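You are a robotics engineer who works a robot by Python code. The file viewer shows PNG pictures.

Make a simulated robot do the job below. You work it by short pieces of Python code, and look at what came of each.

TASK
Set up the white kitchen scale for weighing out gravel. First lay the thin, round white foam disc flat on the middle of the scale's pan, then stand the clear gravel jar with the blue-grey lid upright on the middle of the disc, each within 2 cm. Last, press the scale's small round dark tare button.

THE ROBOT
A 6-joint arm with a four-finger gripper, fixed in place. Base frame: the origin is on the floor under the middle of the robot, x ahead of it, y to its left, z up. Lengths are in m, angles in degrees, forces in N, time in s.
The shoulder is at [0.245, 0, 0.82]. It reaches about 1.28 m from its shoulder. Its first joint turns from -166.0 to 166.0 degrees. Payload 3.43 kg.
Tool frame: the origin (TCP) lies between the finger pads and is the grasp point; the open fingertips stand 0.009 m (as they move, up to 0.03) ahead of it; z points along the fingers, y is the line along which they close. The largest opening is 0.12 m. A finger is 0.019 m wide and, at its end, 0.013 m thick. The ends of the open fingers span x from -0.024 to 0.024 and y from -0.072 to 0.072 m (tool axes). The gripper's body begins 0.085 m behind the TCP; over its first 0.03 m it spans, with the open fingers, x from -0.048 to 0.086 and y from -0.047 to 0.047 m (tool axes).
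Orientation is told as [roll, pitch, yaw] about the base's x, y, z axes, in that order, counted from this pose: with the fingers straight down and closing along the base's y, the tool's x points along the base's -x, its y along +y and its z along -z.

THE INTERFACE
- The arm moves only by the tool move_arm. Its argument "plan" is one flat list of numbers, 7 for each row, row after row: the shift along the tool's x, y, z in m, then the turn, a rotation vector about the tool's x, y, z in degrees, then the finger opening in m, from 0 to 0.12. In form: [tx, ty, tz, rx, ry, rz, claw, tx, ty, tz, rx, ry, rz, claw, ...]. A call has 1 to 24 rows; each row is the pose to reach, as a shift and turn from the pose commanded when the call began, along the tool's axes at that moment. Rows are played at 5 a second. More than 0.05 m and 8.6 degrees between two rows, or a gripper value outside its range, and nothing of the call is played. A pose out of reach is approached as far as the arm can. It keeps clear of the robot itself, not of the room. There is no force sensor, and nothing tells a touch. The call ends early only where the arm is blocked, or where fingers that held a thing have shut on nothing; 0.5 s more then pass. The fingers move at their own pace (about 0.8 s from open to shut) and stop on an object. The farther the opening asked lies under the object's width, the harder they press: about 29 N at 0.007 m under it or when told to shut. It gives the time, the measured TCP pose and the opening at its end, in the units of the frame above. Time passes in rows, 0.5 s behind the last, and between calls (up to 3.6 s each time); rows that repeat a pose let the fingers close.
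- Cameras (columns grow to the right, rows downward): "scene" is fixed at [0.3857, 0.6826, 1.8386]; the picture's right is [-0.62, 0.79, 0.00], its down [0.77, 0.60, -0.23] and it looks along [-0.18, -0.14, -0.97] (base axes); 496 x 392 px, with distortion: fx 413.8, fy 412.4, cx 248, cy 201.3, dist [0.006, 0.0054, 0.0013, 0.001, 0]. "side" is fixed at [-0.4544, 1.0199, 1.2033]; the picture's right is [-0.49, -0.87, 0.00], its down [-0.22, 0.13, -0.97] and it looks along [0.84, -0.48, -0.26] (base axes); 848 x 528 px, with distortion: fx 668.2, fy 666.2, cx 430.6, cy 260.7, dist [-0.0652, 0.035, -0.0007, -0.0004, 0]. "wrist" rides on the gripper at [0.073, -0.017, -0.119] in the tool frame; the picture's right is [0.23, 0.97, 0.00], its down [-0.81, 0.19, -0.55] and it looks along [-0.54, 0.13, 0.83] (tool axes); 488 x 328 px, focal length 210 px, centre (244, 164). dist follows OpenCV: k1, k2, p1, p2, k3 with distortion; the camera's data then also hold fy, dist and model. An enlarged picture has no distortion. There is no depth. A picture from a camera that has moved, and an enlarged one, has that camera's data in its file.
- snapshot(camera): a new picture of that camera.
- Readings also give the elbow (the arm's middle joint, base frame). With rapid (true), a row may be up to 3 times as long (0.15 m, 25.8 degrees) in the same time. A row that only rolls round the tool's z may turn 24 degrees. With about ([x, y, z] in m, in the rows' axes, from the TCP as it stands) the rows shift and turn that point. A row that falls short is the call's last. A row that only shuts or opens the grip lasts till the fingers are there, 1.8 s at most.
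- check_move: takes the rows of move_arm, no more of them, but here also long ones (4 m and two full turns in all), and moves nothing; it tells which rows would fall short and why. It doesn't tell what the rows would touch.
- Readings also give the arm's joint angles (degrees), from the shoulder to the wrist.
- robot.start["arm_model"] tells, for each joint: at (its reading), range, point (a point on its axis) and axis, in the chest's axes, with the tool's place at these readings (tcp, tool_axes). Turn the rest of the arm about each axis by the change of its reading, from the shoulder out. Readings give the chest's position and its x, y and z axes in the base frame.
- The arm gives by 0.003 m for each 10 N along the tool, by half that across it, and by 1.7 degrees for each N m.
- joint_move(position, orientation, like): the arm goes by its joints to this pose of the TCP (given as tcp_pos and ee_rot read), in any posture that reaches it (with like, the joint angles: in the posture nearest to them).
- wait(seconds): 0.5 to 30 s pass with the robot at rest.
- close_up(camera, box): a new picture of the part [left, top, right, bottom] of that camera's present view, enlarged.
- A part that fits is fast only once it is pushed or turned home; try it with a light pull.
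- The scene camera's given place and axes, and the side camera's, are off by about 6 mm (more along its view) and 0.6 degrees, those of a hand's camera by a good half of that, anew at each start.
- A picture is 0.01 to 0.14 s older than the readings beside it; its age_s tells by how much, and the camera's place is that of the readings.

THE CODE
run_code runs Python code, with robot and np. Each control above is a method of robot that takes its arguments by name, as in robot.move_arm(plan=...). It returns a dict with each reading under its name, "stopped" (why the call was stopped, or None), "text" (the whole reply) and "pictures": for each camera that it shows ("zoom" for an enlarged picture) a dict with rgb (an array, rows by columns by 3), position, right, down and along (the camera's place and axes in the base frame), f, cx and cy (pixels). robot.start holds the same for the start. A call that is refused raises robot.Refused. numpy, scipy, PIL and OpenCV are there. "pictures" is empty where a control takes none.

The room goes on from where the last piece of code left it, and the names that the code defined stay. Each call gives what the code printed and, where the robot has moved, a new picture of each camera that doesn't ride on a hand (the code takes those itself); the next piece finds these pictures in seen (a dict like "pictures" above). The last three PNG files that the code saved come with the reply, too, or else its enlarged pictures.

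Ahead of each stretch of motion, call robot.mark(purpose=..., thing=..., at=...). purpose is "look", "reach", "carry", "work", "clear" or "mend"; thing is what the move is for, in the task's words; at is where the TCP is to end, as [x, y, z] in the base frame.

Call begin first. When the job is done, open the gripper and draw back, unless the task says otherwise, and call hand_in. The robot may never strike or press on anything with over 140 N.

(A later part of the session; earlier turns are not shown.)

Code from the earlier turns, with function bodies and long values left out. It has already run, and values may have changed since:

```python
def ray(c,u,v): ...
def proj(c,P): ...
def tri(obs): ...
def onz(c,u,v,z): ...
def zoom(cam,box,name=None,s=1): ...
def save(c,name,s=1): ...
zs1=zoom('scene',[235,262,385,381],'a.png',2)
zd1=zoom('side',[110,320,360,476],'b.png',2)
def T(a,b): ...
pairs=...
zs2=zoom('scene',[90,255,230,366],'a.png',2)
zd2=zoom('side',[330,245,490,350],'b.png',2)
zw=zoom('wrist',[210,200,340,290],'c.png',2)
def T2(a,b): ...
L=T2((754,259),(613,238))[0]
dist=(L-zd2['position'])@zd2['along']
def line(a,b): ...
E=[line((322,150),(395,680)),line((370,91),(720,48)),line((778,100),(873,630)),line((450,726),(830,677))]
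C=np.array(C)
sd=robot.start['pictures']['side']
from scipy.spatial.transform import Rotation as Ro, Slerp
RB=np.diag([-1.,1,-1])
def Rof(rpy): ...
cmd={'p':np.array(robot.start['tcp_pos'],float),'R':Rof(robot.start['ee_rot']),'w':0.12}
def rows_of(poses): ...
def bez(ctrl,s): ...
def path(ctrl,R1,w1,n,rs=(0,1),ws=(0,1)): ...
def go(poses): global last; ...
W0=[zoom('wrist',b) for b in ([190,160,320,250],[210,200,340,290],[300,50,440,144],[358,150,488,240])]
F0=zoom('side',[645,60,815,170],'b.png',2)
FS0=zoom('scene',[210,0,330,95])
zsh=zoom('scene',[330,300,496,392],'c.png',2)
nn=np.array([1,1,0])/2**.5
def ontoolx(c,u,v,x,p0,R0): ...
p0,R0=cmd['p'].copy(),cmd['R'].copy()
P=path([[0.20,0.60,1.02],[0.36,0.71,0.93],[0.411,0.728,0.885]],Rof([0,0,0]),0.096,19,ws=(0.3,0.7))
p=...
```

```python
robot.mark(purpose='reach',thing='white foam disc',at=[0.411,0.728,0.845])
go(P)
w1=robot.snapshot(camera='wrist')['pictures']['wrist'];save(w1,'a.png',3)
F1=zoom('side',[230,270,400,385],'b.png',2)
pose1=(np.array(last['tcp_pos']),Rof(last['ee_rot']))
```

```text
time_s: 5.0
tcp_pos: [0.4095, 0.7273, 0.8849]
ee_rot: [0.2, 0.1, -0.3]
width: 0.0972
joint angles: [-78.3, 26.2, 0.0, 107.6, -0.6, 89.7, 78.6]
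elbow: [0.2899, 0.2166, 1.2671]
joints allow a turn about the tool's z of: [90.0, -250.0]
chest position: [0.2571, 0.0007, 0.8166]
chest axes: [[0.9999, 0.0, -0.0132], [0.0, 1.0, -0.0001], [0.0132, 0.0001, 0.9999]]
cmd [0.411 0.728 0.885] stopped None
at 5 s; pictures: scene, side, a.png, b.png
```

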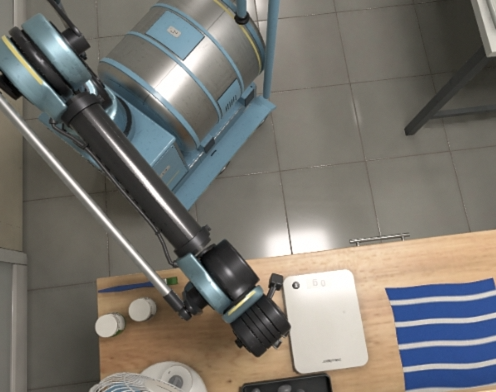

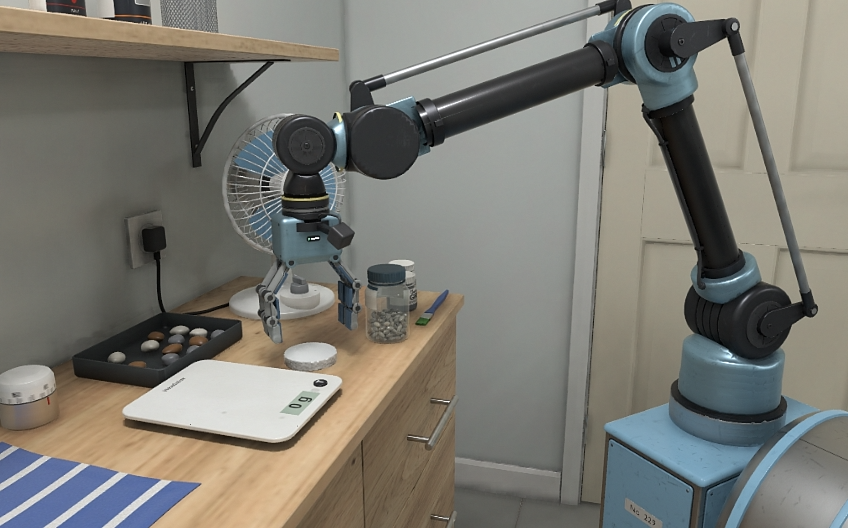

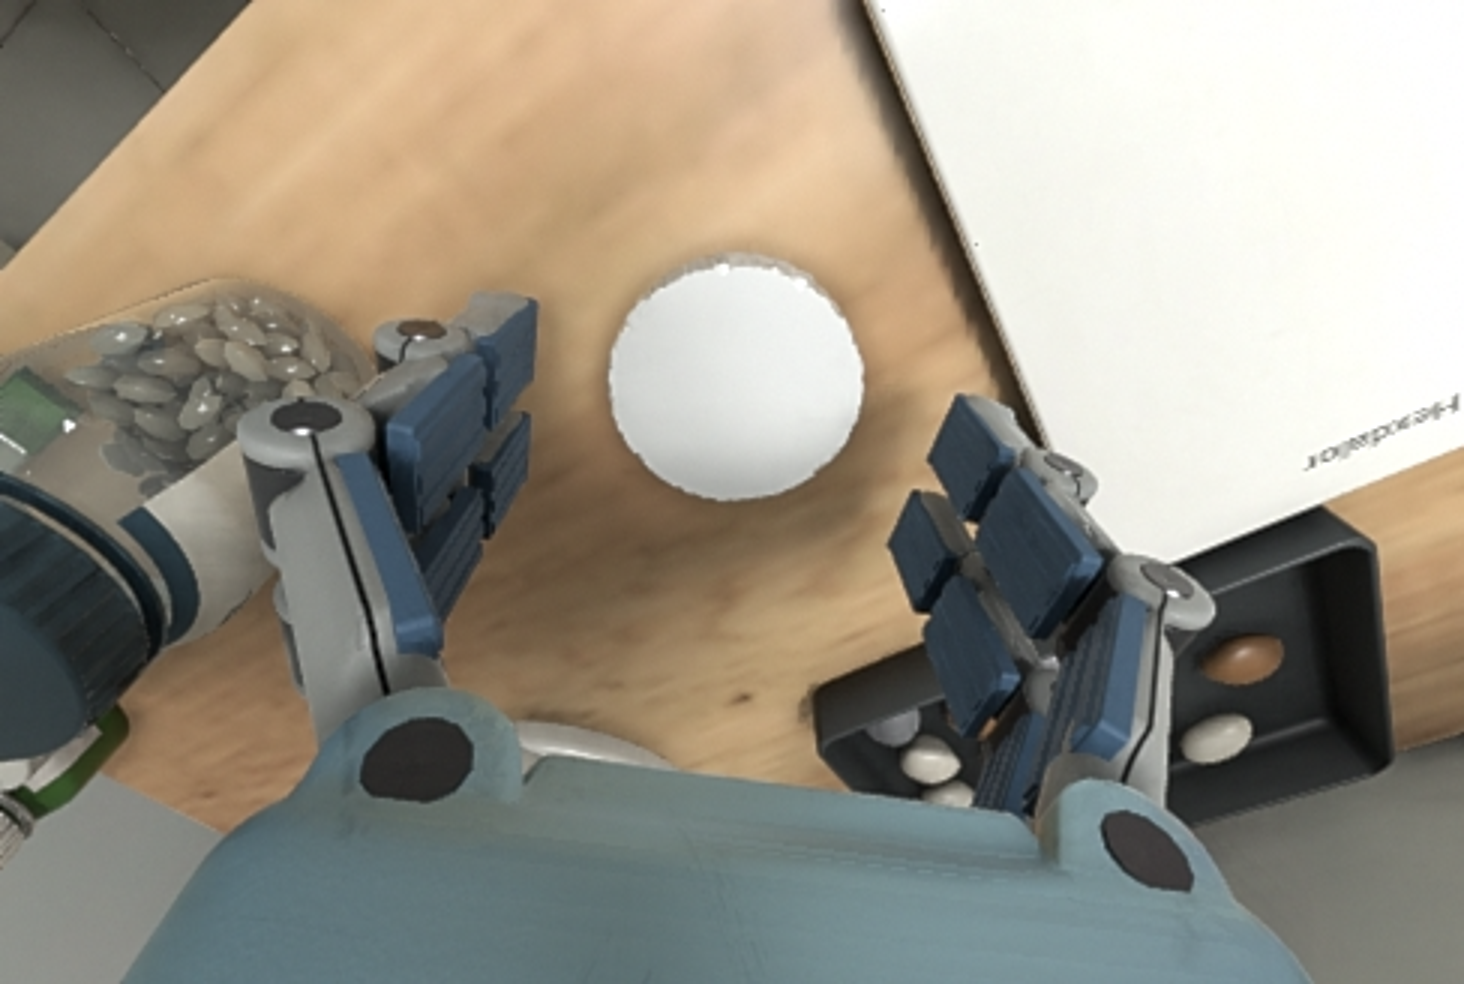

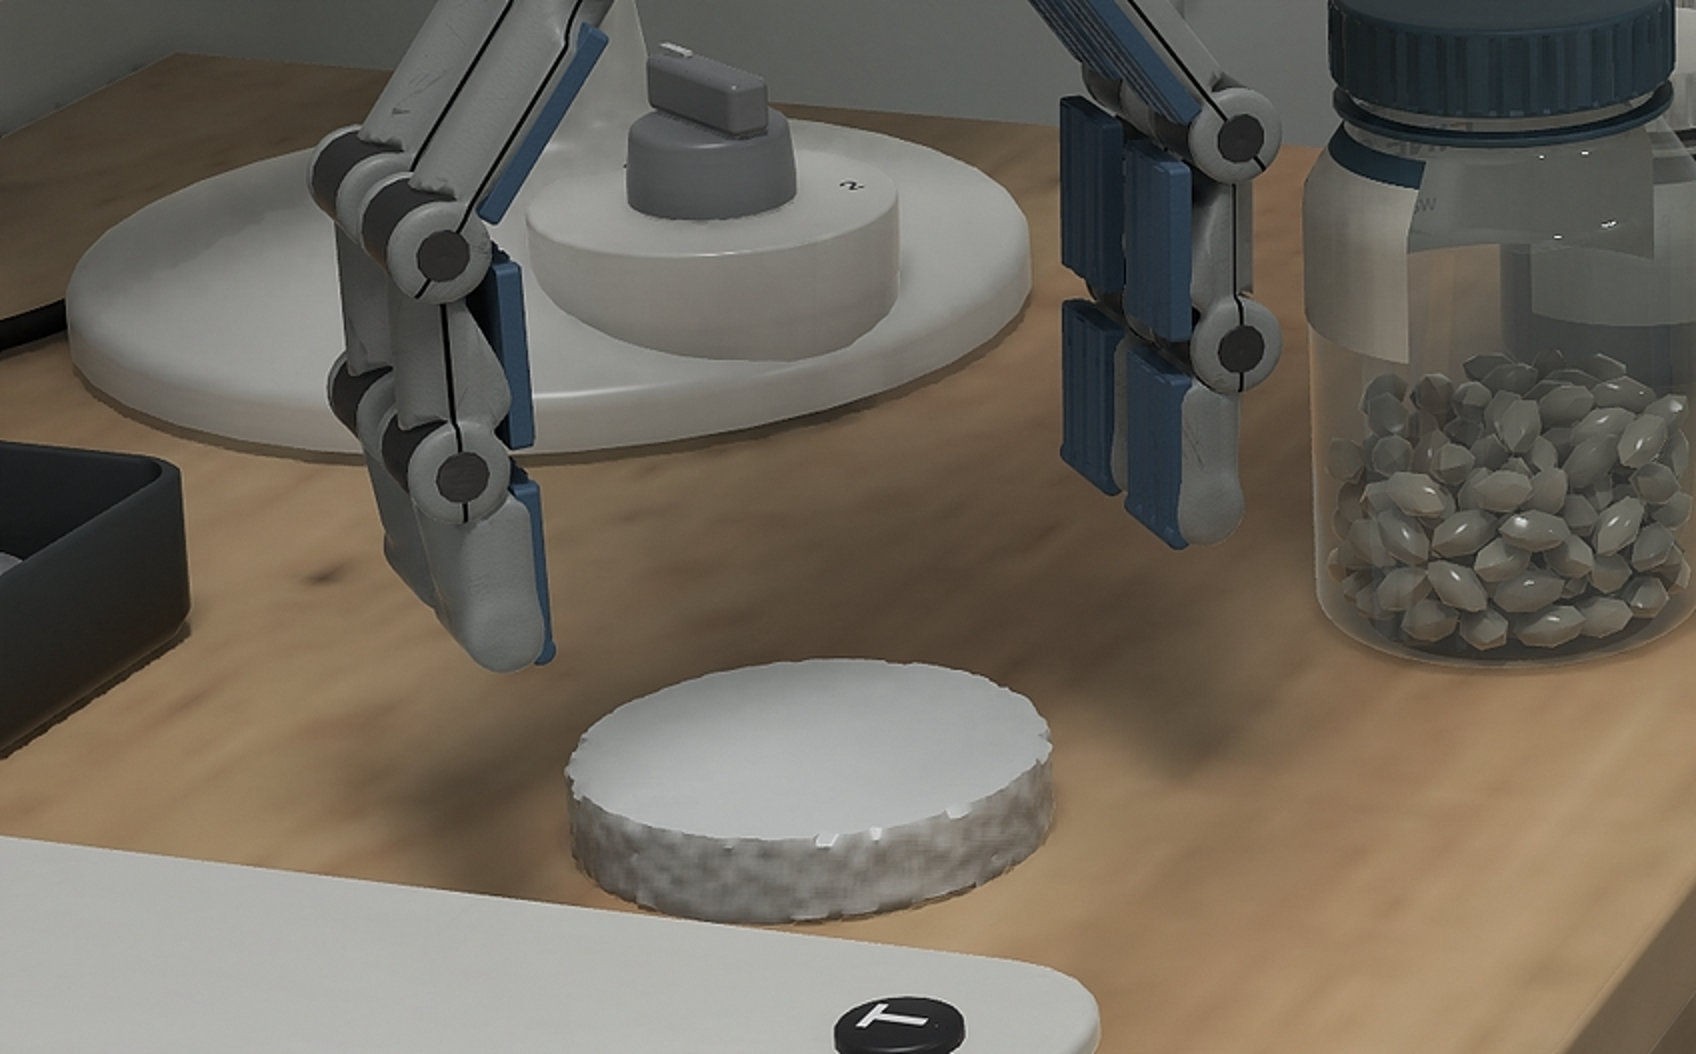

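```python
from scipy.optimize import least_squares
pose0=(p0,R0)
zs0={'position':zs1['position'],'right':zs1['right'],'down':zs1['down'],'along':zs1['along'],'f':934.1,'cx':187.3,'cy':-68.5}
def corr(c,x):
    A=np.array([c['right'],c['down'],c['along']]).T
    B=A@Ro.from_rotvec(x[3:]).as_matrix()
    d=dict(c);d['position']=np.array(c['position'])+A@x[:3];d['right'],d['down'],d['along']=B.T
    return d
CI={'side':0,'scene':1,'wrist':2}
G=[] # gripper obs: cam,kind,pose,width,name,sign,uv
def addG(c,kind,pose,w,s,d):
    for k,uv in d.items(): G.append((c,kind,pose,w,k[:-1],1 if k[-1]=='+' else -1,np.array(uv)/s))
addG(F0,'side',pose0,.1198,2,{'kn1+':(606,352),'kn1-':(1526,348),'kn2+':(577,708),'kn2-':(1478,668),'pv+':(932,8),'pv-':(1322,20),'tip+':(610,1022),'tip-':(1368,962),'far-':(982,928)})
addG(FS0,'scene',pose0,.1198,2,{'kn1+':(655,468),'kn2+':(637,558),'kn1-':(120,107),'kn2-':(128,208),'pv+':(507,269),'tip-':(181,314)})
addG(F1,'side',pose1,.0972,2,{'kn1+':(442,256),'kn2+':(463,477),'kn1-':(1241,137),'kn2-':(1242,349),'tip+':(548,665),'tip-':(1180,550),'far-':(1062,459)})
addG(w1,'wrist',pose1,.0972,3,{'kn1-':(305,417),'kn2-':(420,329),'kn1+':(1164,580),'kn2+':(1063,465),'pv-':(417,759),'pv+':(1147,851),'tip-':(536,298),'tip+':(960,394)})
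S={}
def addS(n,c,kind,uv,s): S.setdefault(n,[]).append((c,kind,np.array(uv)/s))
for k,(a,b) in pairs.items():
    if k!='disc': addS(k,zs1,'scene',a,2);addS(k,zd1,'side',b,2)
addS('r',w1,'wrist',(1312,462),3);addS('H',w1,'wrist',(1450,405),3)
addS('knot',w1,'wrist',(742,697),3);addS('knot',F1,'side',(322,576),2);addS('knot',zw,'wrist',(691,444),2);addS('knot',zs0,'scene',(145,338),1)
addS('f1',zs2,'scene',(539,163),2);addS('f1',zd2,'side',(1043,733),2);addS('f1',W0[0],'wrist',(343,560),2)
addS('f2',zs2,'scene',(542,212),2);addS('f2',zd2,'side',(948,724),2);addS('f2',W0[0],'wrist',(364,580),2)
addS('corner',zs2,'scene',(57,166),2);addS('corner',zd2,'side',(1388,494),2)
addS('chip1',w1,'wrist',(724,270),3);addS('chip1',F1,'side',(958,812),2)
addS('chip2',w1,'wrist',(803,283),3);addS('chip2',F1,'side',(826,838),2)
DE=[(w1,'wrist',np.array(uv)/3) for uv in [(609,383),(864,380),(735,501),(645,468),(826,466),(645,301),(760,266),(840,312)]]
DE+=[(F1,'side',np.array(uv)/2) for uv in [(566,772),(1052,738),(830,658),(780,839),(660,680),(980,678),(650,826),(1010,790)]]
DE+=[(zs1,'scene',np.array(uv)/2) for uv in [(45,367),(251,367),(148,260),(148,475)]]
def gpt(g,w,name,sg):
    xk,a,yp,zp,L,d2,xp,dt,a2,at=g
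    z1=zp+np.sqrt(L*L-(w/2+a-yp)**2)
    return np.array({'kn1':[xk,sg*(w/2+a),z1],'kn2':[xk,sg*(w/2+a2),z1+d2],'pv':[xp,sg*yp,zp],'tip':[.0235,sg*(w/2+at),z1+dt],'far':[-.0235,sg*(w/2+at),z1+dt]}[name])
def ba():
    global X,names,res
    names=list(S)
    x0=np.r_[np.zeros(18),[.027,.013,.03,-.092,.055,.035,.033,.0675,.013,.001],[.411,.728,.83,.0375],np.concatenate([tri([(c,*uv) for c,k,uv in S[n]])[0] for n in names])]
    def f(x):
        cx=x[:18].reshape(3,6);g=x[18:28];dc=x[28:32];pts=x[32:].reshape(-1,3);r=[]
        for i,s in enumerate([1,1,.55]): r+=list(cx[i]/(s*np.array([.004,.004,.008,.007,.007,.007])))
        for c,k,pose,w,n,sg,uv in G:
            cc=corr(c,cx[CI[k]]);Pw=pose[0]+pose[1]@gpt(g,w,n,sg);z=(Pw-cc['position'])@cc['along']
            sig=(.0004 if k=='wrist' else .001)*(2 if n in('tip','far') else 1)
            r+=list((proj(cc,Pw)[0]-uv)*z/c['f']/sig)
        r.append((gpt(g,.12,'tip',1)[2]-.009)/.0005)
        for n,Pw in zip(names,pts):
            for c,k,uv in S[n]:
                cc=corr(c,cx[CI[k]]);z=(Pw-cc['position'])@cc['along']
                r+=list((proj(cc,Pw)[0]-uv)*z/c['f']/((.0005+.003*z) if k=='wrist' else .0006))
        for c,k,uv in DE:
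            p=onz(corr(c,cx[CI[k]]),*uv,dc[2]);r.append((np.linalg.norm(p[:2]-dc[:2])-dc[3])/.001)
        return np.array(r)
    res=least_squares(f,x0,loss='soft_l1',x_scale=.01);X=res.x
    sd_=np.sqrt(np.diag(np.linalg.inv(res.jac.T@res.jac)))
    print('rms',np.sqrt(np.mean(res.fun**2)),np.abs(res.fun).max());print(X[:18].reshape(3,6));print('g',X[18:28]);print('disc',X[28:32],sd_[28:32])
    for n,p in zip(names,X[32:].reshape(-1,3)): print(n,p)
ba()
def cc(c,k): return corr(c,X[:18].reshape(3,6)[CI[k]])
for w in (.12,.097,.075,.07,.06,.03,0): print(w,gpt(X[18:28],w,'tip',1))
```

```text
rms 2.4640751029592933 11.584201181639168
[[-0.0253  0.0081  0.0061  0.0108  0.0251  0.0005]
 [ 0.0463 -0.0045 -0.0427  0.0048 -0.0351  0.0313]
 [-0.0001  0.0006 -0.0023  0.0063  0.0007  0.0102]]
g [ 0.0236  0.0169  0.033  -0.0925  0.0566  0.035   0.0237  0.0659  0.0157
  0.0031]
disc [0.4118 0.7293 0.8341 0.038 ] [0.0011 0.0005 0.0012 0.0004]
btn [0.2893 0.7618 0.8429]
d1 [0.2626 0.7721 0.8409]
d2 [0.2801 0.7888 0.8409]
d3 [0.2376 0.8326 0.8415]
d4 [0.2201 0.8163 0.8418]
spot [0.271  0.8886 0.8408]
H [0.3691 0.9382 0.8391]
r [0.3947 0.9115 0.839 ]
knot [0.5662 0.7644 0.8188]
f1 [0.473  0.4932 0.8258]
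f2 [0.4851 0.5045 0.8258]
corner [0.5791 0.346  0.817 ]
chip1 [0.378  0.718  0.8325]
chip2 [0.3766 0.7398 0.8333]
0.12 [0.0235 0.0631 0.009 ]
0.097 [0.0235 0.0516 0.0197]
0.075 [0.0235 0.0406 0.0257]
0.07 [0.0235 0.0381 0.0267]
0.06 [0.0235 0.0331 0.0282]
0.03 [0.0235 0.0181 0.03  ]
0 [0.0235 0.0031 0.0276]
at 5 s; pictures: none, as the robot has not moved
```

```python
def show():
    i=18
    for c,k,pose,w,n,sg,uv in G: print(k,w,n,sg,res.fun[i:i+2].round(1));i+=2
    i+=1
    for n in names:
        for c,k,uv in S[n]: print(n,k,res.fun[i:i+2].round(1));i+=2
    print(res.fun[i:].round(1))
show()
for k,uv in {'kn1-':(305,417),'kn2-':(420,329),'kn1+':(1164,580),'kn2+':(1063,465),'pv-':(417,759),'pv+':(1147,851),'tip-':(536,298),'tip+':(960,394)}.items():
    print('w',k,ontoolx(w1,uv[0]/3,uv[1]/3,.024,*pose1))
for k,uv in {'kn1+':(442,256),'kn2+':(463,477),'kn1-':(1241,137),'kn2-':(1242,349),'tip+':(548,665),'tip-':(1180,550)}.items():
    print('s',k,ontoolx(F1,uv[0]/2,uv[1]/2,.024,*pose1))
```

```text
side 0.1198 kn1 1 [0.5 0.4]
side 0.1198 kn1 -1 [-3.   2.3]
side 0.1198 kn2 1 [0.3 0.4]
side 0.1198 kn2 -1 [-3.4  2.1]
side 0.1198 pv 1 [-0.2 -1.1]
side 0.1198 pv -1 [-1.   0.1]
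side 0.1198 tip 1 [ 0.8 -0.4]
side 0.1198 tip -1 [-1.4  0.2]
side 0.1198 far -1 [-0.9  0.2]
scene 0.1198 kn1 1 [-0.  -7.1]
scene 0.1198 kn2 1 [ 1.5 -9.1]
scene 0.1198 kn1 -1 [ 0.8 -0.2]
scene 0.1198 kn2 -1 [ 3.4 -0.8]
scene 0.1198 pv 1 [-1.4 -6.2]
scene 0.1198 tip -1 [ 1.4 -0.7]
side 0.0972 kn1 1 [-1.9 -0.2]
side 0.0972 kn2 1 [-2.   0.8]
side 0.0972 kn1 -1 [ 2.6 -0.7]
side 0.0972 kn2 -1 [ 2. -0.]
side 0.0972 tip 1 [-0.4  0.1]
side 0.0972 tip -1 [ 0.3 -0.1]
side 0.0972 far -1 [0.4 0.3]
wrist 0.0972 kn1 -1 [0.2 0.7]
wrist 0.0972 kn2 -1 [0.1 2.2]
wrist 0.0972 kn1 1 [ 0.8 -0.7]
wrist 0.0972 kn2 1 [-0.1  0.5]
wrist 0.0972 pv -1 [-1.  -0.3]
wrist 0.0972 pv 1 [-0.4 -0.5]
wrist 0.0972 tip -1 [-0.5  0.5]
wrist 0.0972 tip 1 [ 0.1 -0.5]
btn scene [0.4 0.8]
btn side [ 1.1 -0. ]
d1 scene [0.5 0.9]
d1 side [ 1.4 -0. ]
d2 scene [0.2 0.3]
d2 side [ 0.3 -0. ]
d3 scene [-0. -0.]
d3 side [-0. -0.]
d4 scene [0.2 0.3]
d4 side [ 0.4 -0. ]
spot scene [-0.7 -1. ]
spot side [-2.6 -0.1]
H scene [-5.4 -1.8]
H side [-5.6  0.2]
H wrist [0.5 0.8]
r scene [-4.1 -1.5]
r side [-6.4  0.2]
r wrist [0.6 0.5]
knot wrist [-1.5  0.6]
knot side [-5.3  0.2]
knot wrist [-0.   0.3]
knot scene [-0.2 -1.2]
f1 scene [0.7 8.7]
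f1 side [ 2.1 -0.4]
f1 wrist [-1.5 -1.1]
f2 scene [0.8 7.1]
f2 side [ 2.3 -0.3]
f2 wrist [-1.7 -0.9]
corner scene [0.4 2.7]
corner side [11.6 -0.2]
chip1 wrist [0.1 0. ]
chip1 side [0. 0.]
chip2 wrist [0.1 0.1]
chip2 side [0.1 0. ]
[ 0.2 -0.3  0.8  1.3  0.2 -0.3 -0.6 -0.5 -0.7  0.  -0.7 -0.1  1.4 -1.3
 -0.3  0.8 -1.4  2.4  1.9 -0.5]
w kn1- [ 0.024  -0.0636 -0.0472]
w kn2- [ 0.024  -0.0629 -0.0127]
w kn1+ [ 0.024   0.0634 -0.0461]
w kn2+ [ 0.024   0.0626 -0.0114]
w pv- [ 0.024  -0.0316 -0.0916]
w pv+ [ 0.024   0.0327 -0.0911]
w tip- [ 0.024  -0.05    0.0157]
w tip+ [0.024  0.0489 0.0159]
s kn1+ [ 0.024   0.0634 -0.0436]
s kn2+ [ 0.024   0.0623 -0.0091]
s kn1- [ 0.024  -0.0633 -0.0435]
s kn2- [ 0.024  -0.0625 -0.0087]
s tip+ [0.024  0.0512 0.0228]
s tip- [ 0.024  -0.051   0.0229]
at 5 s; pictures: none, as the robot has not moved
```

```python
for n in ('kn1','kn2','pv','tip'):
    for sg in (1,-1):
        ob=[(c,*uv) for c,k,pose,w,n_,s_,uv in G if w>.11 and n_==n and s_==sg]
        if len(ob)==2:
            p,e=tri(ob);print(n,sg,R0.T@(p-p0),e)
print({k:v for k,v in F0.items() if k!='rgb'});print({k:v for k,v in FS0.items() if k!='rgb'})
Gall=list(G)
G=[g for g in Gall if g[3]<.11]
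ba();show()
```

```text
kn1 1 [-0.0007  0.0563 -0.0491] [0.0165, 0.0165]
kn1 -1 [ 0.0026 -0.0953 -0.0471] [0.0185, 0.0185]
kn2 1 [-0.0012  0.0551 -0.013 ] [0.0169, 0.0169]
kn2 -1 [ 0.002  -0.0957 -0.0115] [0.0183, 0.0183]
pv 1 [ 0.0007  0.0136 -0.0826] [0.0177, 0.0177]
tip -1 [ 0.0027 -0.0827  0.0208] [0.0172, 0.0172]
{'position': array([-0.4544,  1.0199,  1.2033]), 'right': array([-0.492 , -0.8706,  0.    ]), 'down': array([-0.2223,  0.1256, -0.9669]), 'along': array([ 0.8418, -0.4757, -0.2553]), 'f': 3089.3, 'cx': -984.3, 'cy': 950.3, 'age_s': 0.1}
{'position': array([0.3857, 0.6826, 1.8386]), 'right': array([-0.6171,  0.7869,  0.    ]), 'down': array([ 0.7662,  0.6009, -0.2278]), 'along': array([-0.1792, -0.1406, -0.9737]), 'f': 1683.3, 'cx': 158.8, 'cy': 821.9, 'age_s': 0.086}
rms 0.36189107414059024 1.9738021556250789
[[ 0.0008  0.0002  0.009   0.0028 -0.0029 -0.0035]
 [ 0.0008  0.0004 -0.0083 -0.0014 -0.0001  0.0024]
 [ 0.0005 -0.0006  0.0015  0.0034  0.0007  0.0035]]
g [ 0.0247  0.014   0.0306 -0.091   0.0553  0.0342  0.0261  0.0656  0.0133
  0.0016]
disc [0.413  0.7294 0.8328 0.0376] [0.001  0.0005 0.0015 0.0004]
btn [0.2952 0.7572 0.8398]
d1 [0.2688 0.7668 0.8376]
d2 [0.2857 0.7836 0.8376]
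d3 [0.2432 0.826  0.8377]
d4 [0.2262 0.8093 0.838 ]
spot [0.2748 0.8824 0.8371]
H [0.3684 0.9346 0.8371]
r [0.394  0.908  0.8371]
knot [0.5635 0.7667 0.8176]
f1 [0.4741 0.4998 0.8255]
f2 [0.4862 0.5114 0.8253]
corner [0.5794 0.3659 0.8179]
chip1 [0.3785 0.7178 0.8318]
chip2 [0.3771 0.7394 0.8326]
side 0.0972 kn1 1 [ 0.4 -0.2]
side 0.0972 kn2 1 [-0.1  0. ]
side 0.0972 kn1 -1 [0.5 0.4]
side 0.0972 kn2 -1 [0.4 0.2]
side 0.0972 tip 1 [ 0.1 -0.2]
side 0.0972 tip -1 [-0.2 -0. ]
side 0.0972 far -1 [0.4 0.1]
wrist 0.0972 kn1 -1 [ 0.4 -0.3]
wrist 0.0972 kn2 -1 [ 0.2 -0. ]
wrist 0.0972 kn1 1 [0.3 0.3]
wrist 0.0972 kn2 1 [-0.   0.4]
wrist 0.0972 pv -1 [ 0.  -0.3]
wrist 0.0972 pv 1 [-0.   0.3]
wrist 0.0972 tip -1 [-0.4  0. ]
wrist 0.0972 tip 1 [-0.4 -0.3]
btn scene [0.1 0.1]
btn side [ 0.2 -0. ]
d1 scene [0.1 0.1]
d1 side [ 0.1 -0. ]
d2 scene [0. 0.]
d2 side [0. 0.]
d3 scene [0.1 0.1]
d3 side [0.1 0. ]
d4 scene [-0.1 -0.2]
d4 side [-0.2 -0. ]
spot scene [0.2 0.2]
spot side [0.3 0. ]
H scene [-0.3 -0.2]
H side [-0.2  0.1]
H wrist [0.3 0.2]
r scene [-0.  -0.3]
r side [-0.4 -0.1]
r wrist [-0.2  0.1]
knot wrist [-0.3  0.1]
knot side [0.4 0.1]
knot wrist [0.2 0.1]
knot scene [0.3 0.3]
f1 scene [-0.1 -0. ]
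f1 side [-0.1 -0.1]
f1 wrist [ 0.1 -0.4]
f2 scene [-0.1 -0.1]
f2 side [-0.2 -0. ]
f2 wrist [ 0.  -0.3]
corner scene [-0.1 -0.2]
corner side [-0.2  0. ]
chip1 wrist [-0.4 -0.3]
chip1 side [-0.3 -0. ]
chip2 wrist [-0.2 -0.2]
chip2 side [-0.1 -0. ]
[-0.2  0.1  0.2  0.6  0.1 -0.2  0.   0.2  0.   0.5 -0.6 -0.4  2.  -1.2
 -0.4  1.1 -0.2 -0.3  0.1 -0.3]
at 5 s; pictures: none, as the robot has not moved
```

```python
G=[(c,k,(pose[0],pose[1]@np.diag([-1,1,1])) if k=='scene' else pose,w,n,sg,uv) for c,k,pose,w,n,sg,uv in Gall]
ba()
for w in (.12,.097,.075,.07,.06,.03,0): print(w,gpt(X[18:28],w,'tip',1))
print('lid',tri([(cc(zs2,'scene'),377,129.5),(cc(zd2,'side'),306.5,119)]))
C=[]
for i in range(4):
    q=np.cross(E[i],E[(i+1)%4]).astype(float);q=q[:2]/q[2];C.append(onz(cc(zs1,'scene'),q[0]/2,q[1]/2,.836))
print(np.mean(C,0))
p=onz(cc(F1,'side'),790/2,839/2,X[30]);print(proj(cc(F1,'side'),[p-[0,0,.013],p-[0,0,.014]])*2)
```

```text
rms 0.42160028977203406 2.2487441211897288
[[ 0.0031  0.0001  0.0125  0.0018 -0.006  -0.001 ]
 [ 0.0001  0.0011 -0.0013 -0.0031  0.0004  0.0017]
 [-0.0002 -0.0004  0.0027  0.0036  0.0037  0.0043]]
g [ 0.024   0.0137  0.0313 -0.0894  0.0537  0.0342  0.024   0.0653  0.013
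  0.0012]
disc [0.4134 0.7296 0.8327 0.0374] [0.0008 0.0005 0.0011 0.0003]
btn [0.2963 0.757  0.8395]
d1 [0.2701 0.7665 0.8373]
d2 [0.287  0.7833 0.8374]
d3 [0.2446 0.8255 0.8375]
d4 [0.2278 0.8088 0.8377]
spot [0.2761 0.8816 0.837 ]
H [0.3689 0.9338 0.8373]
r [0.3945 0.9074 0.8373]
knot [0.563  0.767  0.8179]
f1 [0.4742 0.5014 0.8251]
f2 [0.4862 0.513  0.8249]
corner [0.5789 0.3685 0.8173]
chip1 [0.3792 0.7179 0.8316]
chip2 [0.3778 0.7394 0.8324]
0.12 [0.0235 0.0612 0.009 ]
0.097 [0.0235 0.0497 0.0199]
0.075 [0.0235 0.0387 0.0258]
0.07 [0.0235 0.0362 0.0267]
0.06 [0.0235 0.0312 0.0282]
0.03 [0.0235 0.0162 0.0295]
0 [0.0235 0.0012 0.0266]
lid (array([0.4467, 0.5915, 0.9294]), [0.0001, 0.0001])
[0.3186 0.8566 0.836 ]
[[794.0241 918.2257]
 [794.333  924.3132]]
at 5 s; pictures: none, as the robot has not moved
```

```python
robot.mark(purpose='reach',thing='white foam disc',at=[0.4134,0.7296,0.8475])
P=path([[0.4145,0.7301,0.872],[0.4145,0.7301,0.8475]],cmd['R'],0.096,5)
P.append((P[-1][0],P[-1][1],0.069))
go(P)
w2=robot.snapshot(camera='wrist')['pictures']['wrist'];save(w2,'a.png',2)
F2=zoom('side',[230,270,400,385],'b.png',1)
pose2=(np.array(last['tcp_pos']),Rof(last['ee_rot']))
```

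```text
time_s: 6.9
tcp_pos: [0.4141, 0.7287, 0.8473]
ee_rot: [-0.3, -0.1, -0.3]
width: 0.0728
joint angles: [-78.1, 28.1, 0.0, 111.7, -0.9, 90.0, 78.4]
elbow: [0.2936, 0.2281, 1.2584]
joints allow a turn about the tool's z of: [90.0, -250.0]
chest position: [0.2571, 0.0007, 0.8166]
chest axes: [[0.9999, 0.0, -0.0132], [0.0, 1.0, -0.0001], [0.0132, 0.0001, 0.9999]]
cmd [0.4145 0.7301 0.8475] stopped None
at 7 s; pictures: scene, side, a.png, b.png
```

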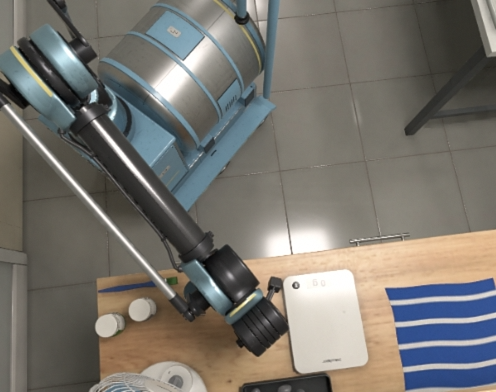

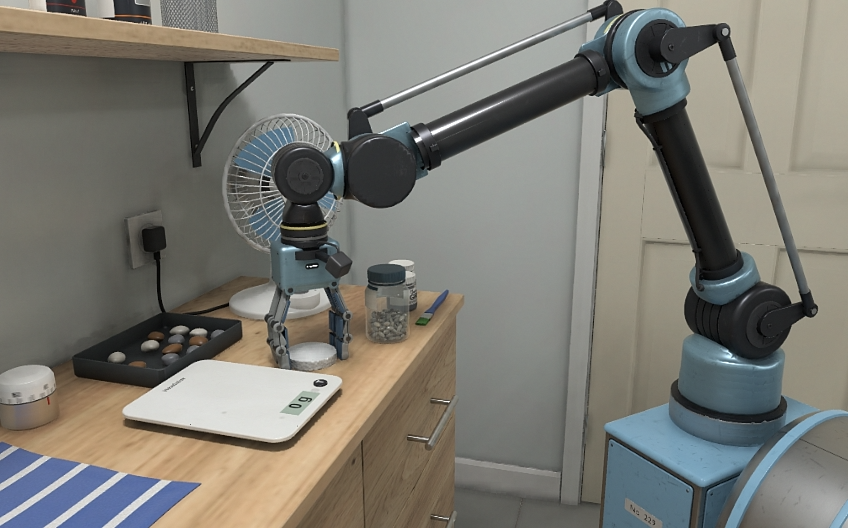

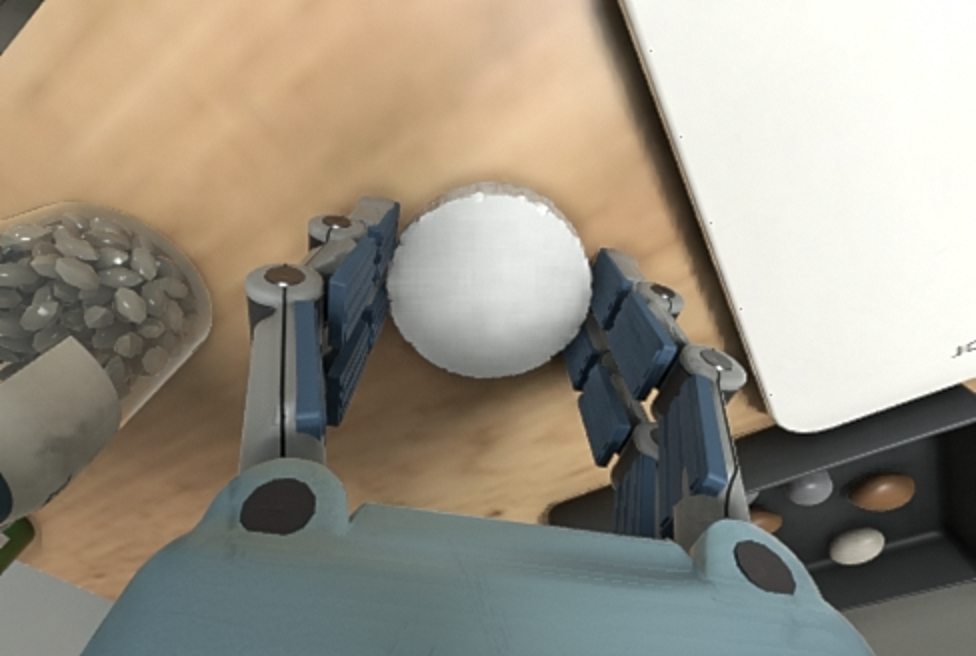

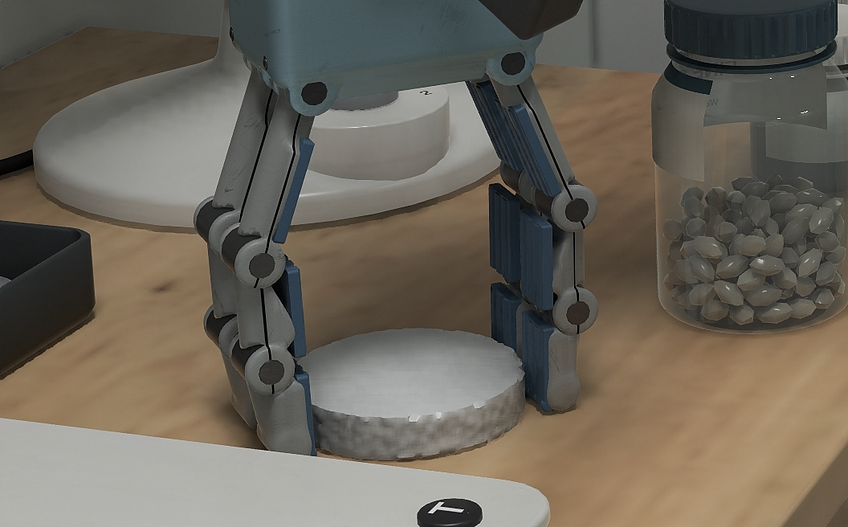

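```python
tg=np.array([0.3235,0.8615,0.8665])
robot.mark(purpose='carry',thing='white foam disc',at=list(tg))
P=path([cmd['p']+[0,0,.075],tg+[0,0,.06],tg],cmd['R'],0.069,12)
for p in P: print(p[0])
go(P)
w3=robot.snapshot(camera='wrist')['pictures']['wrist'];save(w3,'a.png',3)
F3=zoom('side',[160,315,345,435],'b.png',2)
pose3=(np.array(last['tcp_pos']),Rof(last['ee_rot']))
```

```text
[0.4142 0.7305 0.8545]
[0.4124 0.7332 0.8663]
[0.4071 0.7408 0.8804]
[0.3979 0.7541 0.8931]
[0.3857 0.7717 0.9023]
[0.3719 0.7916 0.9072]
[0.3578 0.8119 0.9077]
[0.3447 0.8309 0.9038]
[0.3339 0.8465 0.8958]
[0.3268 0.8567 0.8846]
[0.3239 0.8609 0.8735]
[0.3235 0.8615 0.8665]
time_s: 9.8
tcp_pos: [0.3222, 0.8592, 0.8666]
ee_rot: [-0.3, -0.1, -0.3]
width: 0.0728
joint angles: [-85.8, 41.3, 0.0, 100.4, -0.9, 90.2, 86.1]
elbow: [0.2715, 0.3281, 1.1946]
joints allow a turn about the tool's z of: [80.0, -250.0]
chest position: [0.2571, 0.0007, 0.8166]
chest axes: [[0.9999, 0.0, -0.0132], [0.0, 1.0, -0.0001], [0.0132, 0.0001, 0.9999]]
cmd [0.3235 0.8615 0.8665] stopped None
at 10 s; pictures: scene, side, a.png, b.png
```

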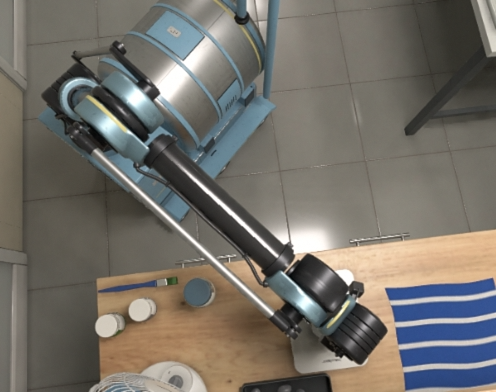

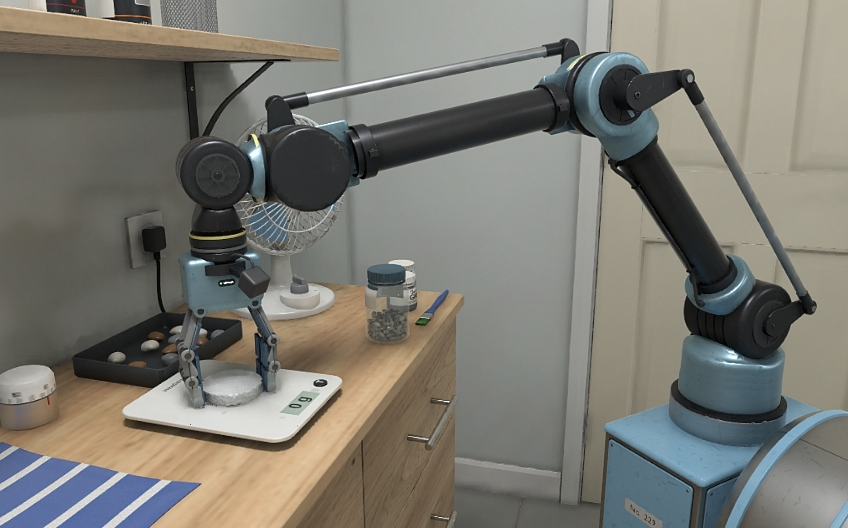

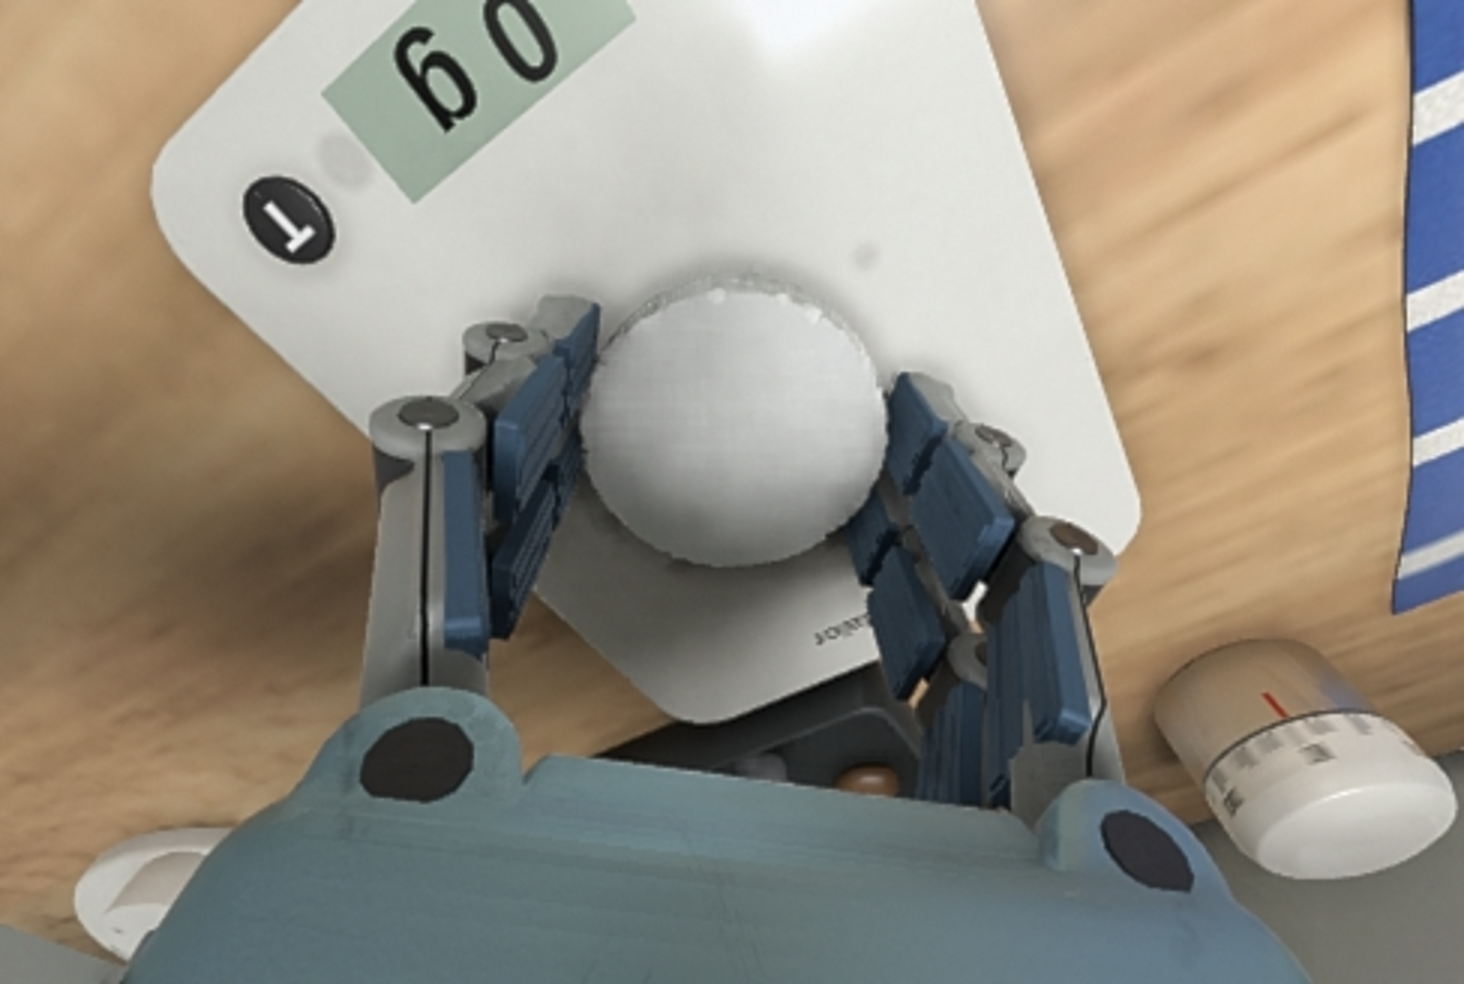

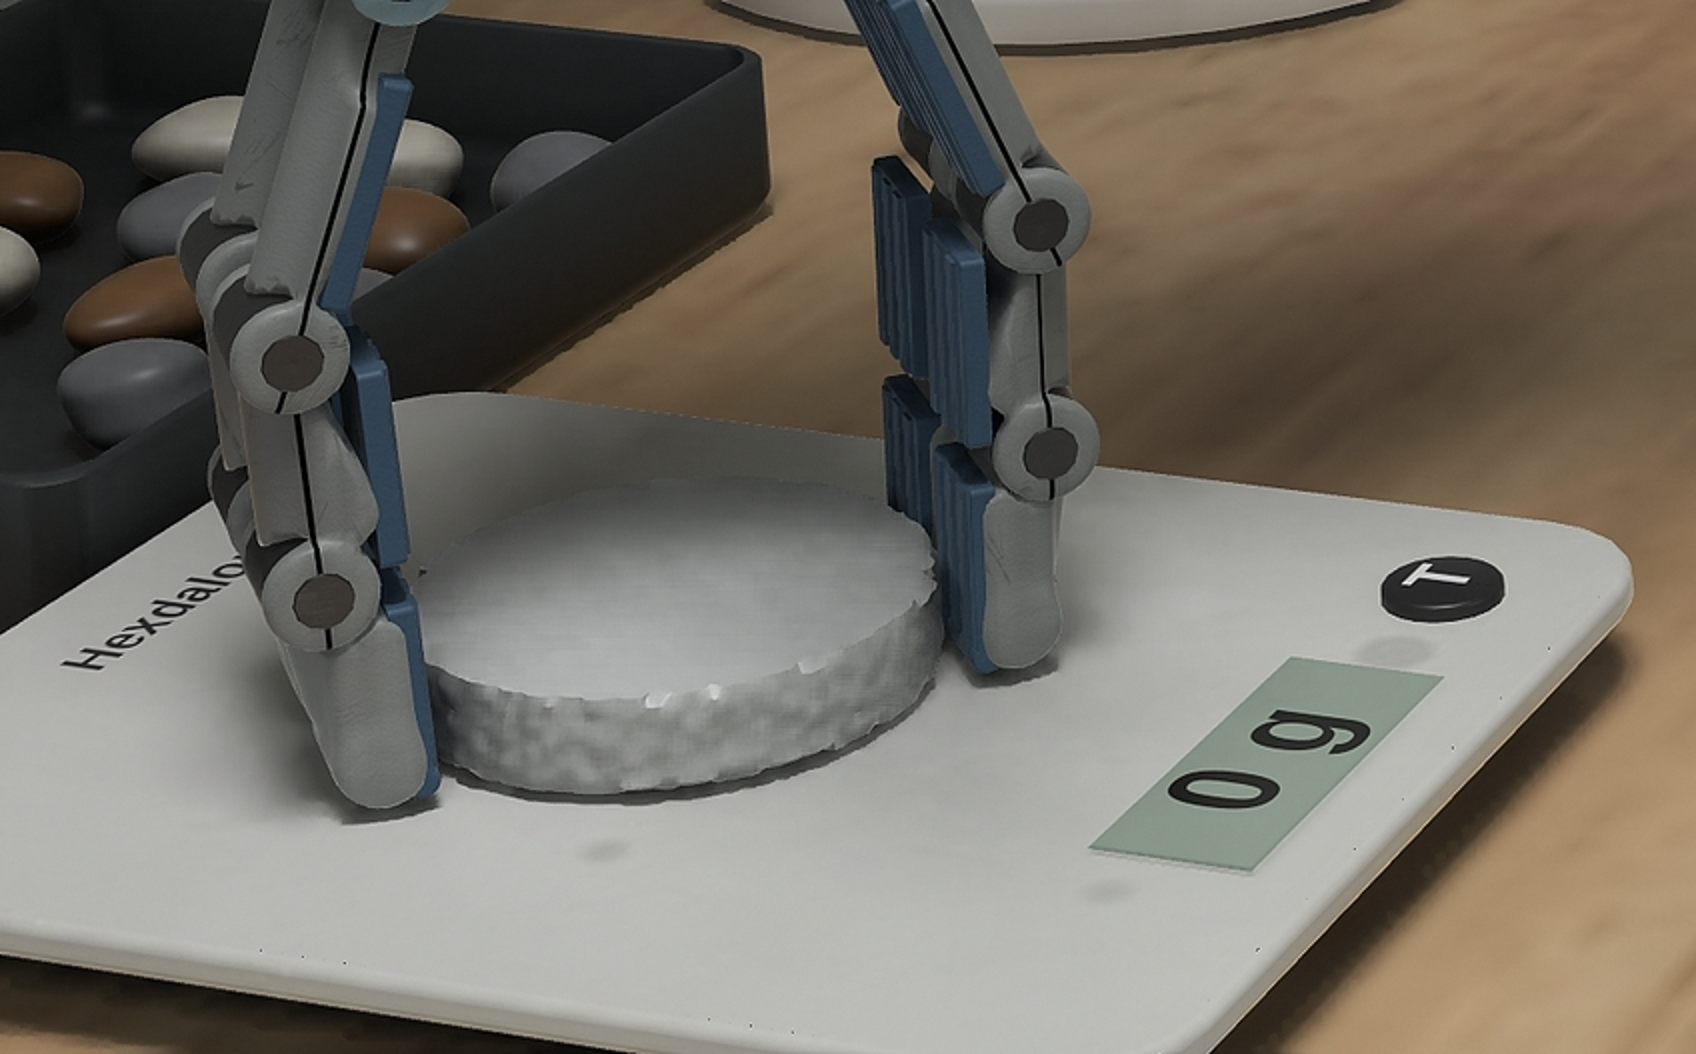

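```python
addG(F3,'side',pose3,.0728,2,{'kn1+':(292,364),'kn2+':(324,601),'kn1-':(1041,225),'kn2-':(1050,453)})
addG(F2,'side',pose2,.0728,1,{'kn1+':(261,265.5),'kn2+':(272,372),'kn1-':(577,209.5),'kn2-':(579,313.5),'pv+':(314,94),'pv-':(512,63.5)})
addG(w3,'wrist',pose3,.0728,3,{'kn1-':(428,413),'kn2-':(505,332),'kn1+':(1076,538),'kn2+':(993,437),'tip-':(598,305),'tip+':(899,373)})
addS('d1',w3,'wrist',(321,94),3);addS('d2',w3,'wrist',(414,204),3);addS('d3',w3,'wrist',(636,18),3);addS('spot',w3,'wrist',(865,255),3);addS('btn',w3,'wrist',(286,222),3)
ba()
print('lid',tri([(cc(zs2,'scene'),377,129.5),(cc(zd2,'side'),306.5,119)]))
C=[]
for i in range(4):
    q=np.cross(E[i],E[(i+1)%4]).astype(float);q=q[:2]/q[2];C.append(onz(cc(zs1,'scene'),q[0]/2,q[1]/2,.835))
print(np.mean(C,0))
```

```text
rms 0.7808267183667043 3.3570986919043797
[[ 0.0061 -0.001   0.0139  0.0011 -0.0084 -0.0004]
 [ 0.0019  0.0005  0.0005 -0.0039 -0.0022  0.0011]
 [-0.0001 -0.0016  0.002   0.0021  0.002   0.0063]]
g [ 0.0247  0.0134  0.0316 -0.089   0.0531  0.034   0.0247  0.0652  0.0126
  0.0009]
disc [0.4126 0.729  0.8335 0.0373] [0.0008 0.0005 0.0011 0.0003]
btn [0.2968 0.7559 0.8399]
d1 [0.2707 0.7653 0.8377]
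d2 [0.2874 0.7821 0.8378]
d3 [0.2453 0.8241 0.8378]
d4 [0.2282 0.8075 0.8381]
spot [0.2765 0.8802 0.8374]
H [0.3687 0.9326 0.838 ]
r [0.3942 0.9063 0.838 ]
knot [0.5628 0.7663 0.8183]
f1 [0.4746 0.501  0.8253]
f2 [0.4865 0.5126 0.8251]
corner [0.5794 0.3683 0.8173]
chip1 [0.3778 0.7175 0.8327]
chip2 [0.3765 0.7389 0.8335]
lid (array([0.4467, 0.591 , 0.9298]), [0.0, 0.0])
[0.3187 0.8556 0.835 ]
at 10 s; pictures: none, as the robot has not moved
```

```python
p=cmd['p']-[0,0,.0012]
robot.mark(purpose='carry',thing='white foam disc',at=list(p))
go([(p,cmd['R'],.069),(p,cmd['R'],.096)])
tg=np.array([0.4477,0.5918,0.894])
P=path([cmd['p']+[0,0,.07],[0.42,0.63,1.07],tg+[0,0,.17],tg+[0,0,.10],tg],cmd['R'],0.096,17)
for q in P: print(q[0])
print(robot.check_move(plan=rows_of(P))['text'])
F=zoom('side',[160,315,345,435],'b.png',1)
```

```text
time_s: 10.4
tcp_pos: [0.3212, 0.8614, 0.8643]
ee_rot: [-0.3, 0.0, -0.3]
width: 0.0962
joint angles: [-85.8, 41.4, 0.0, 100.6, -0.8, 90.1, 86.1]
elbow: [0.2715, 0.3281, 1.1946]
joints allow a turn about the tool's z of: [80.0, -250.0]
chest position: [0.2571, 0.0007, 0.8166]
chest axes: [[0.9999, 0.0, -0.0132], [0.0, 1.0, -0.0001], [0.0132, 0.0001, 0.9999]]
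cmd [0.3235 0.8615 0.8653] stopped None
[0.3241 0.86   0.8749]
[0.3268 0.8537 0.8888]
[0.3318 0.8418 0.9054]
[0.3391 0.8248 0.9238]
[0.3484 0.8032 0.9431]
[0.3595 0.7777 0.9627]
[0.3722 0.7491 0.9818]
[0.3861 0.7182 0.9995]
[0.401  0.6856 1.0143]
[0.4168 0.6521 1.0236]
[0.4327 0.6198 1.0203]
[0.443  0.5999 0.9959]
[0.4465 0.5938 0.9664]
[0.4474 0.5922 0.9404]
[0.4477 0.5919 0.9193]
[0.4477 0.5918 0.9038]
[0.4477 0.5918 0.894 ]
every row is in reach
at 10 s; pictures: scene, side, b.png
```

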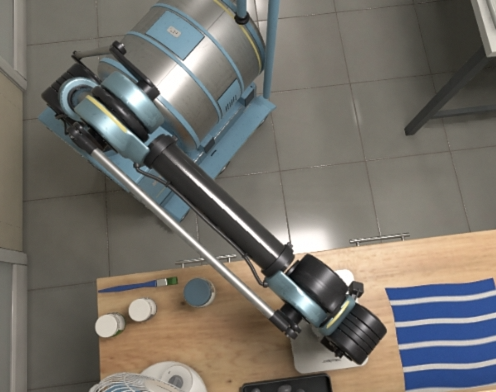

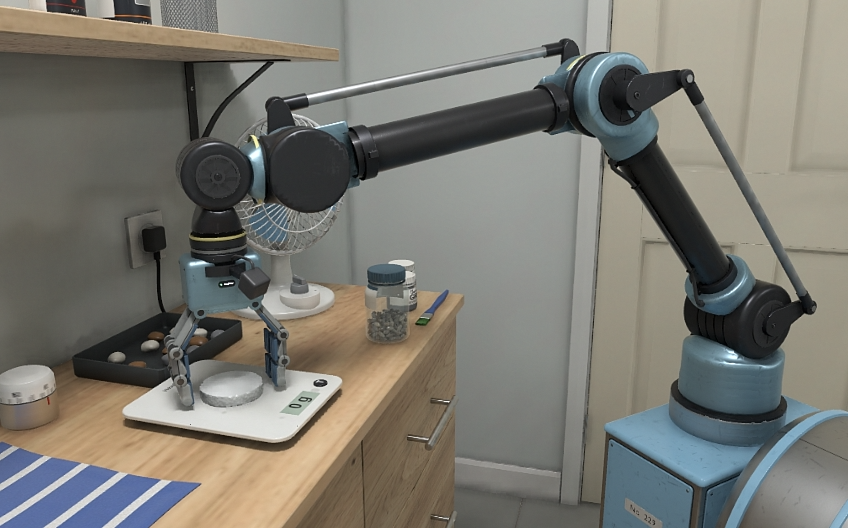

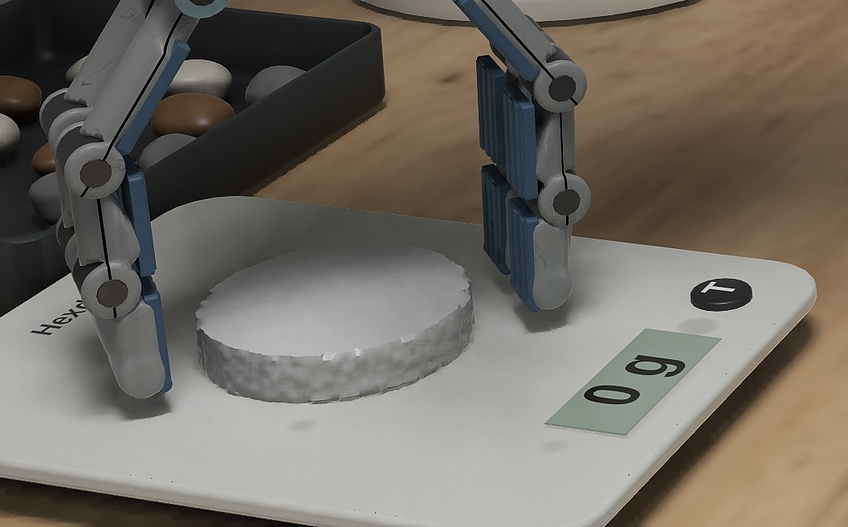

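```python
P=path([cmd['p']+[0,0,.06],cmd['p']+[0,-.01,.07],[0.41,0.64,1.03],tg+[0,0,.13],tg+[0,0,.09],tg],cmd['R'],0.098,17,ws=(.2,.4))
P=[(a,b,.096) for a,b,c in P]
for q in P: print(q[0],round(q[0]@nn,3))
robot.mark(purpose='reach',thing='gravel jar',at=list(tg))
go(P)
w4=robot.snapshot(camera='wrist')['pictures']['wrist'];save(w4,'a.png',2)
F4=zoom('side',[300,230,480,350],'b.png',1)
zs4=zoom('scene',[235,262,385,381],'c.png',2)
```

```text
[0.3235 0.8613 0.8744] 0.838
[0.3241 0.8594 0.8887] 0.837
[0.3269 0.8513 0.9061] 0.833
[0.3331 0.8353 0.9231] 0.826
[0.342  0.8133 0.9386] 0.817
[0.3529 0.7874 0.953 ] 0.806
[0.3654 0.7586 0.9662] 0.795
[0.379  0.7279 0.978 ] 0.783
[0.3936 0.6964 0.9878] 0.771
[0.4087 0.6649 0.9943] 0.759
[0.4239 0.6345 0.9952] 0.748
[0.4377 0.6086 0.9846] 0.74
[0.4451 0.5959 0.961 ] 0.736
[0.4472 0.5926 0.9371] 0.735
[0.4476 0.5919 0.9175] 0.735
[0.4477 0.5918 0.9031] 0.735
[0.4477 0.5918 0.894 ] 0.735
time_s: 14.2
tcp_pos: [0.4464, 0.5903, 0.8934]
ee_rot: [-0.3, 0.0, -0.3]
width: 0.0962
joint angles: [-72.5, 12.7, 0.0, 111.7, -0.8, 90.0, 72.8]
elbow: [0.2781, 0.1026, 1.3061]
joints allow a turn about the tool's z of: [100.0, -240.0]
chest position: [0.2572, 0.0007, 0.8165]
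chest axes: [[0.9999, 0.0, -0.0133], [0.0, 1.0, -0.0001], [0.0133, 0.0001, 0.9999]]
cmd [0.4477 0.5918 0.894 ] stopped None
at 14 s; pictures: scene, side, a.png, b.png, c.png
```

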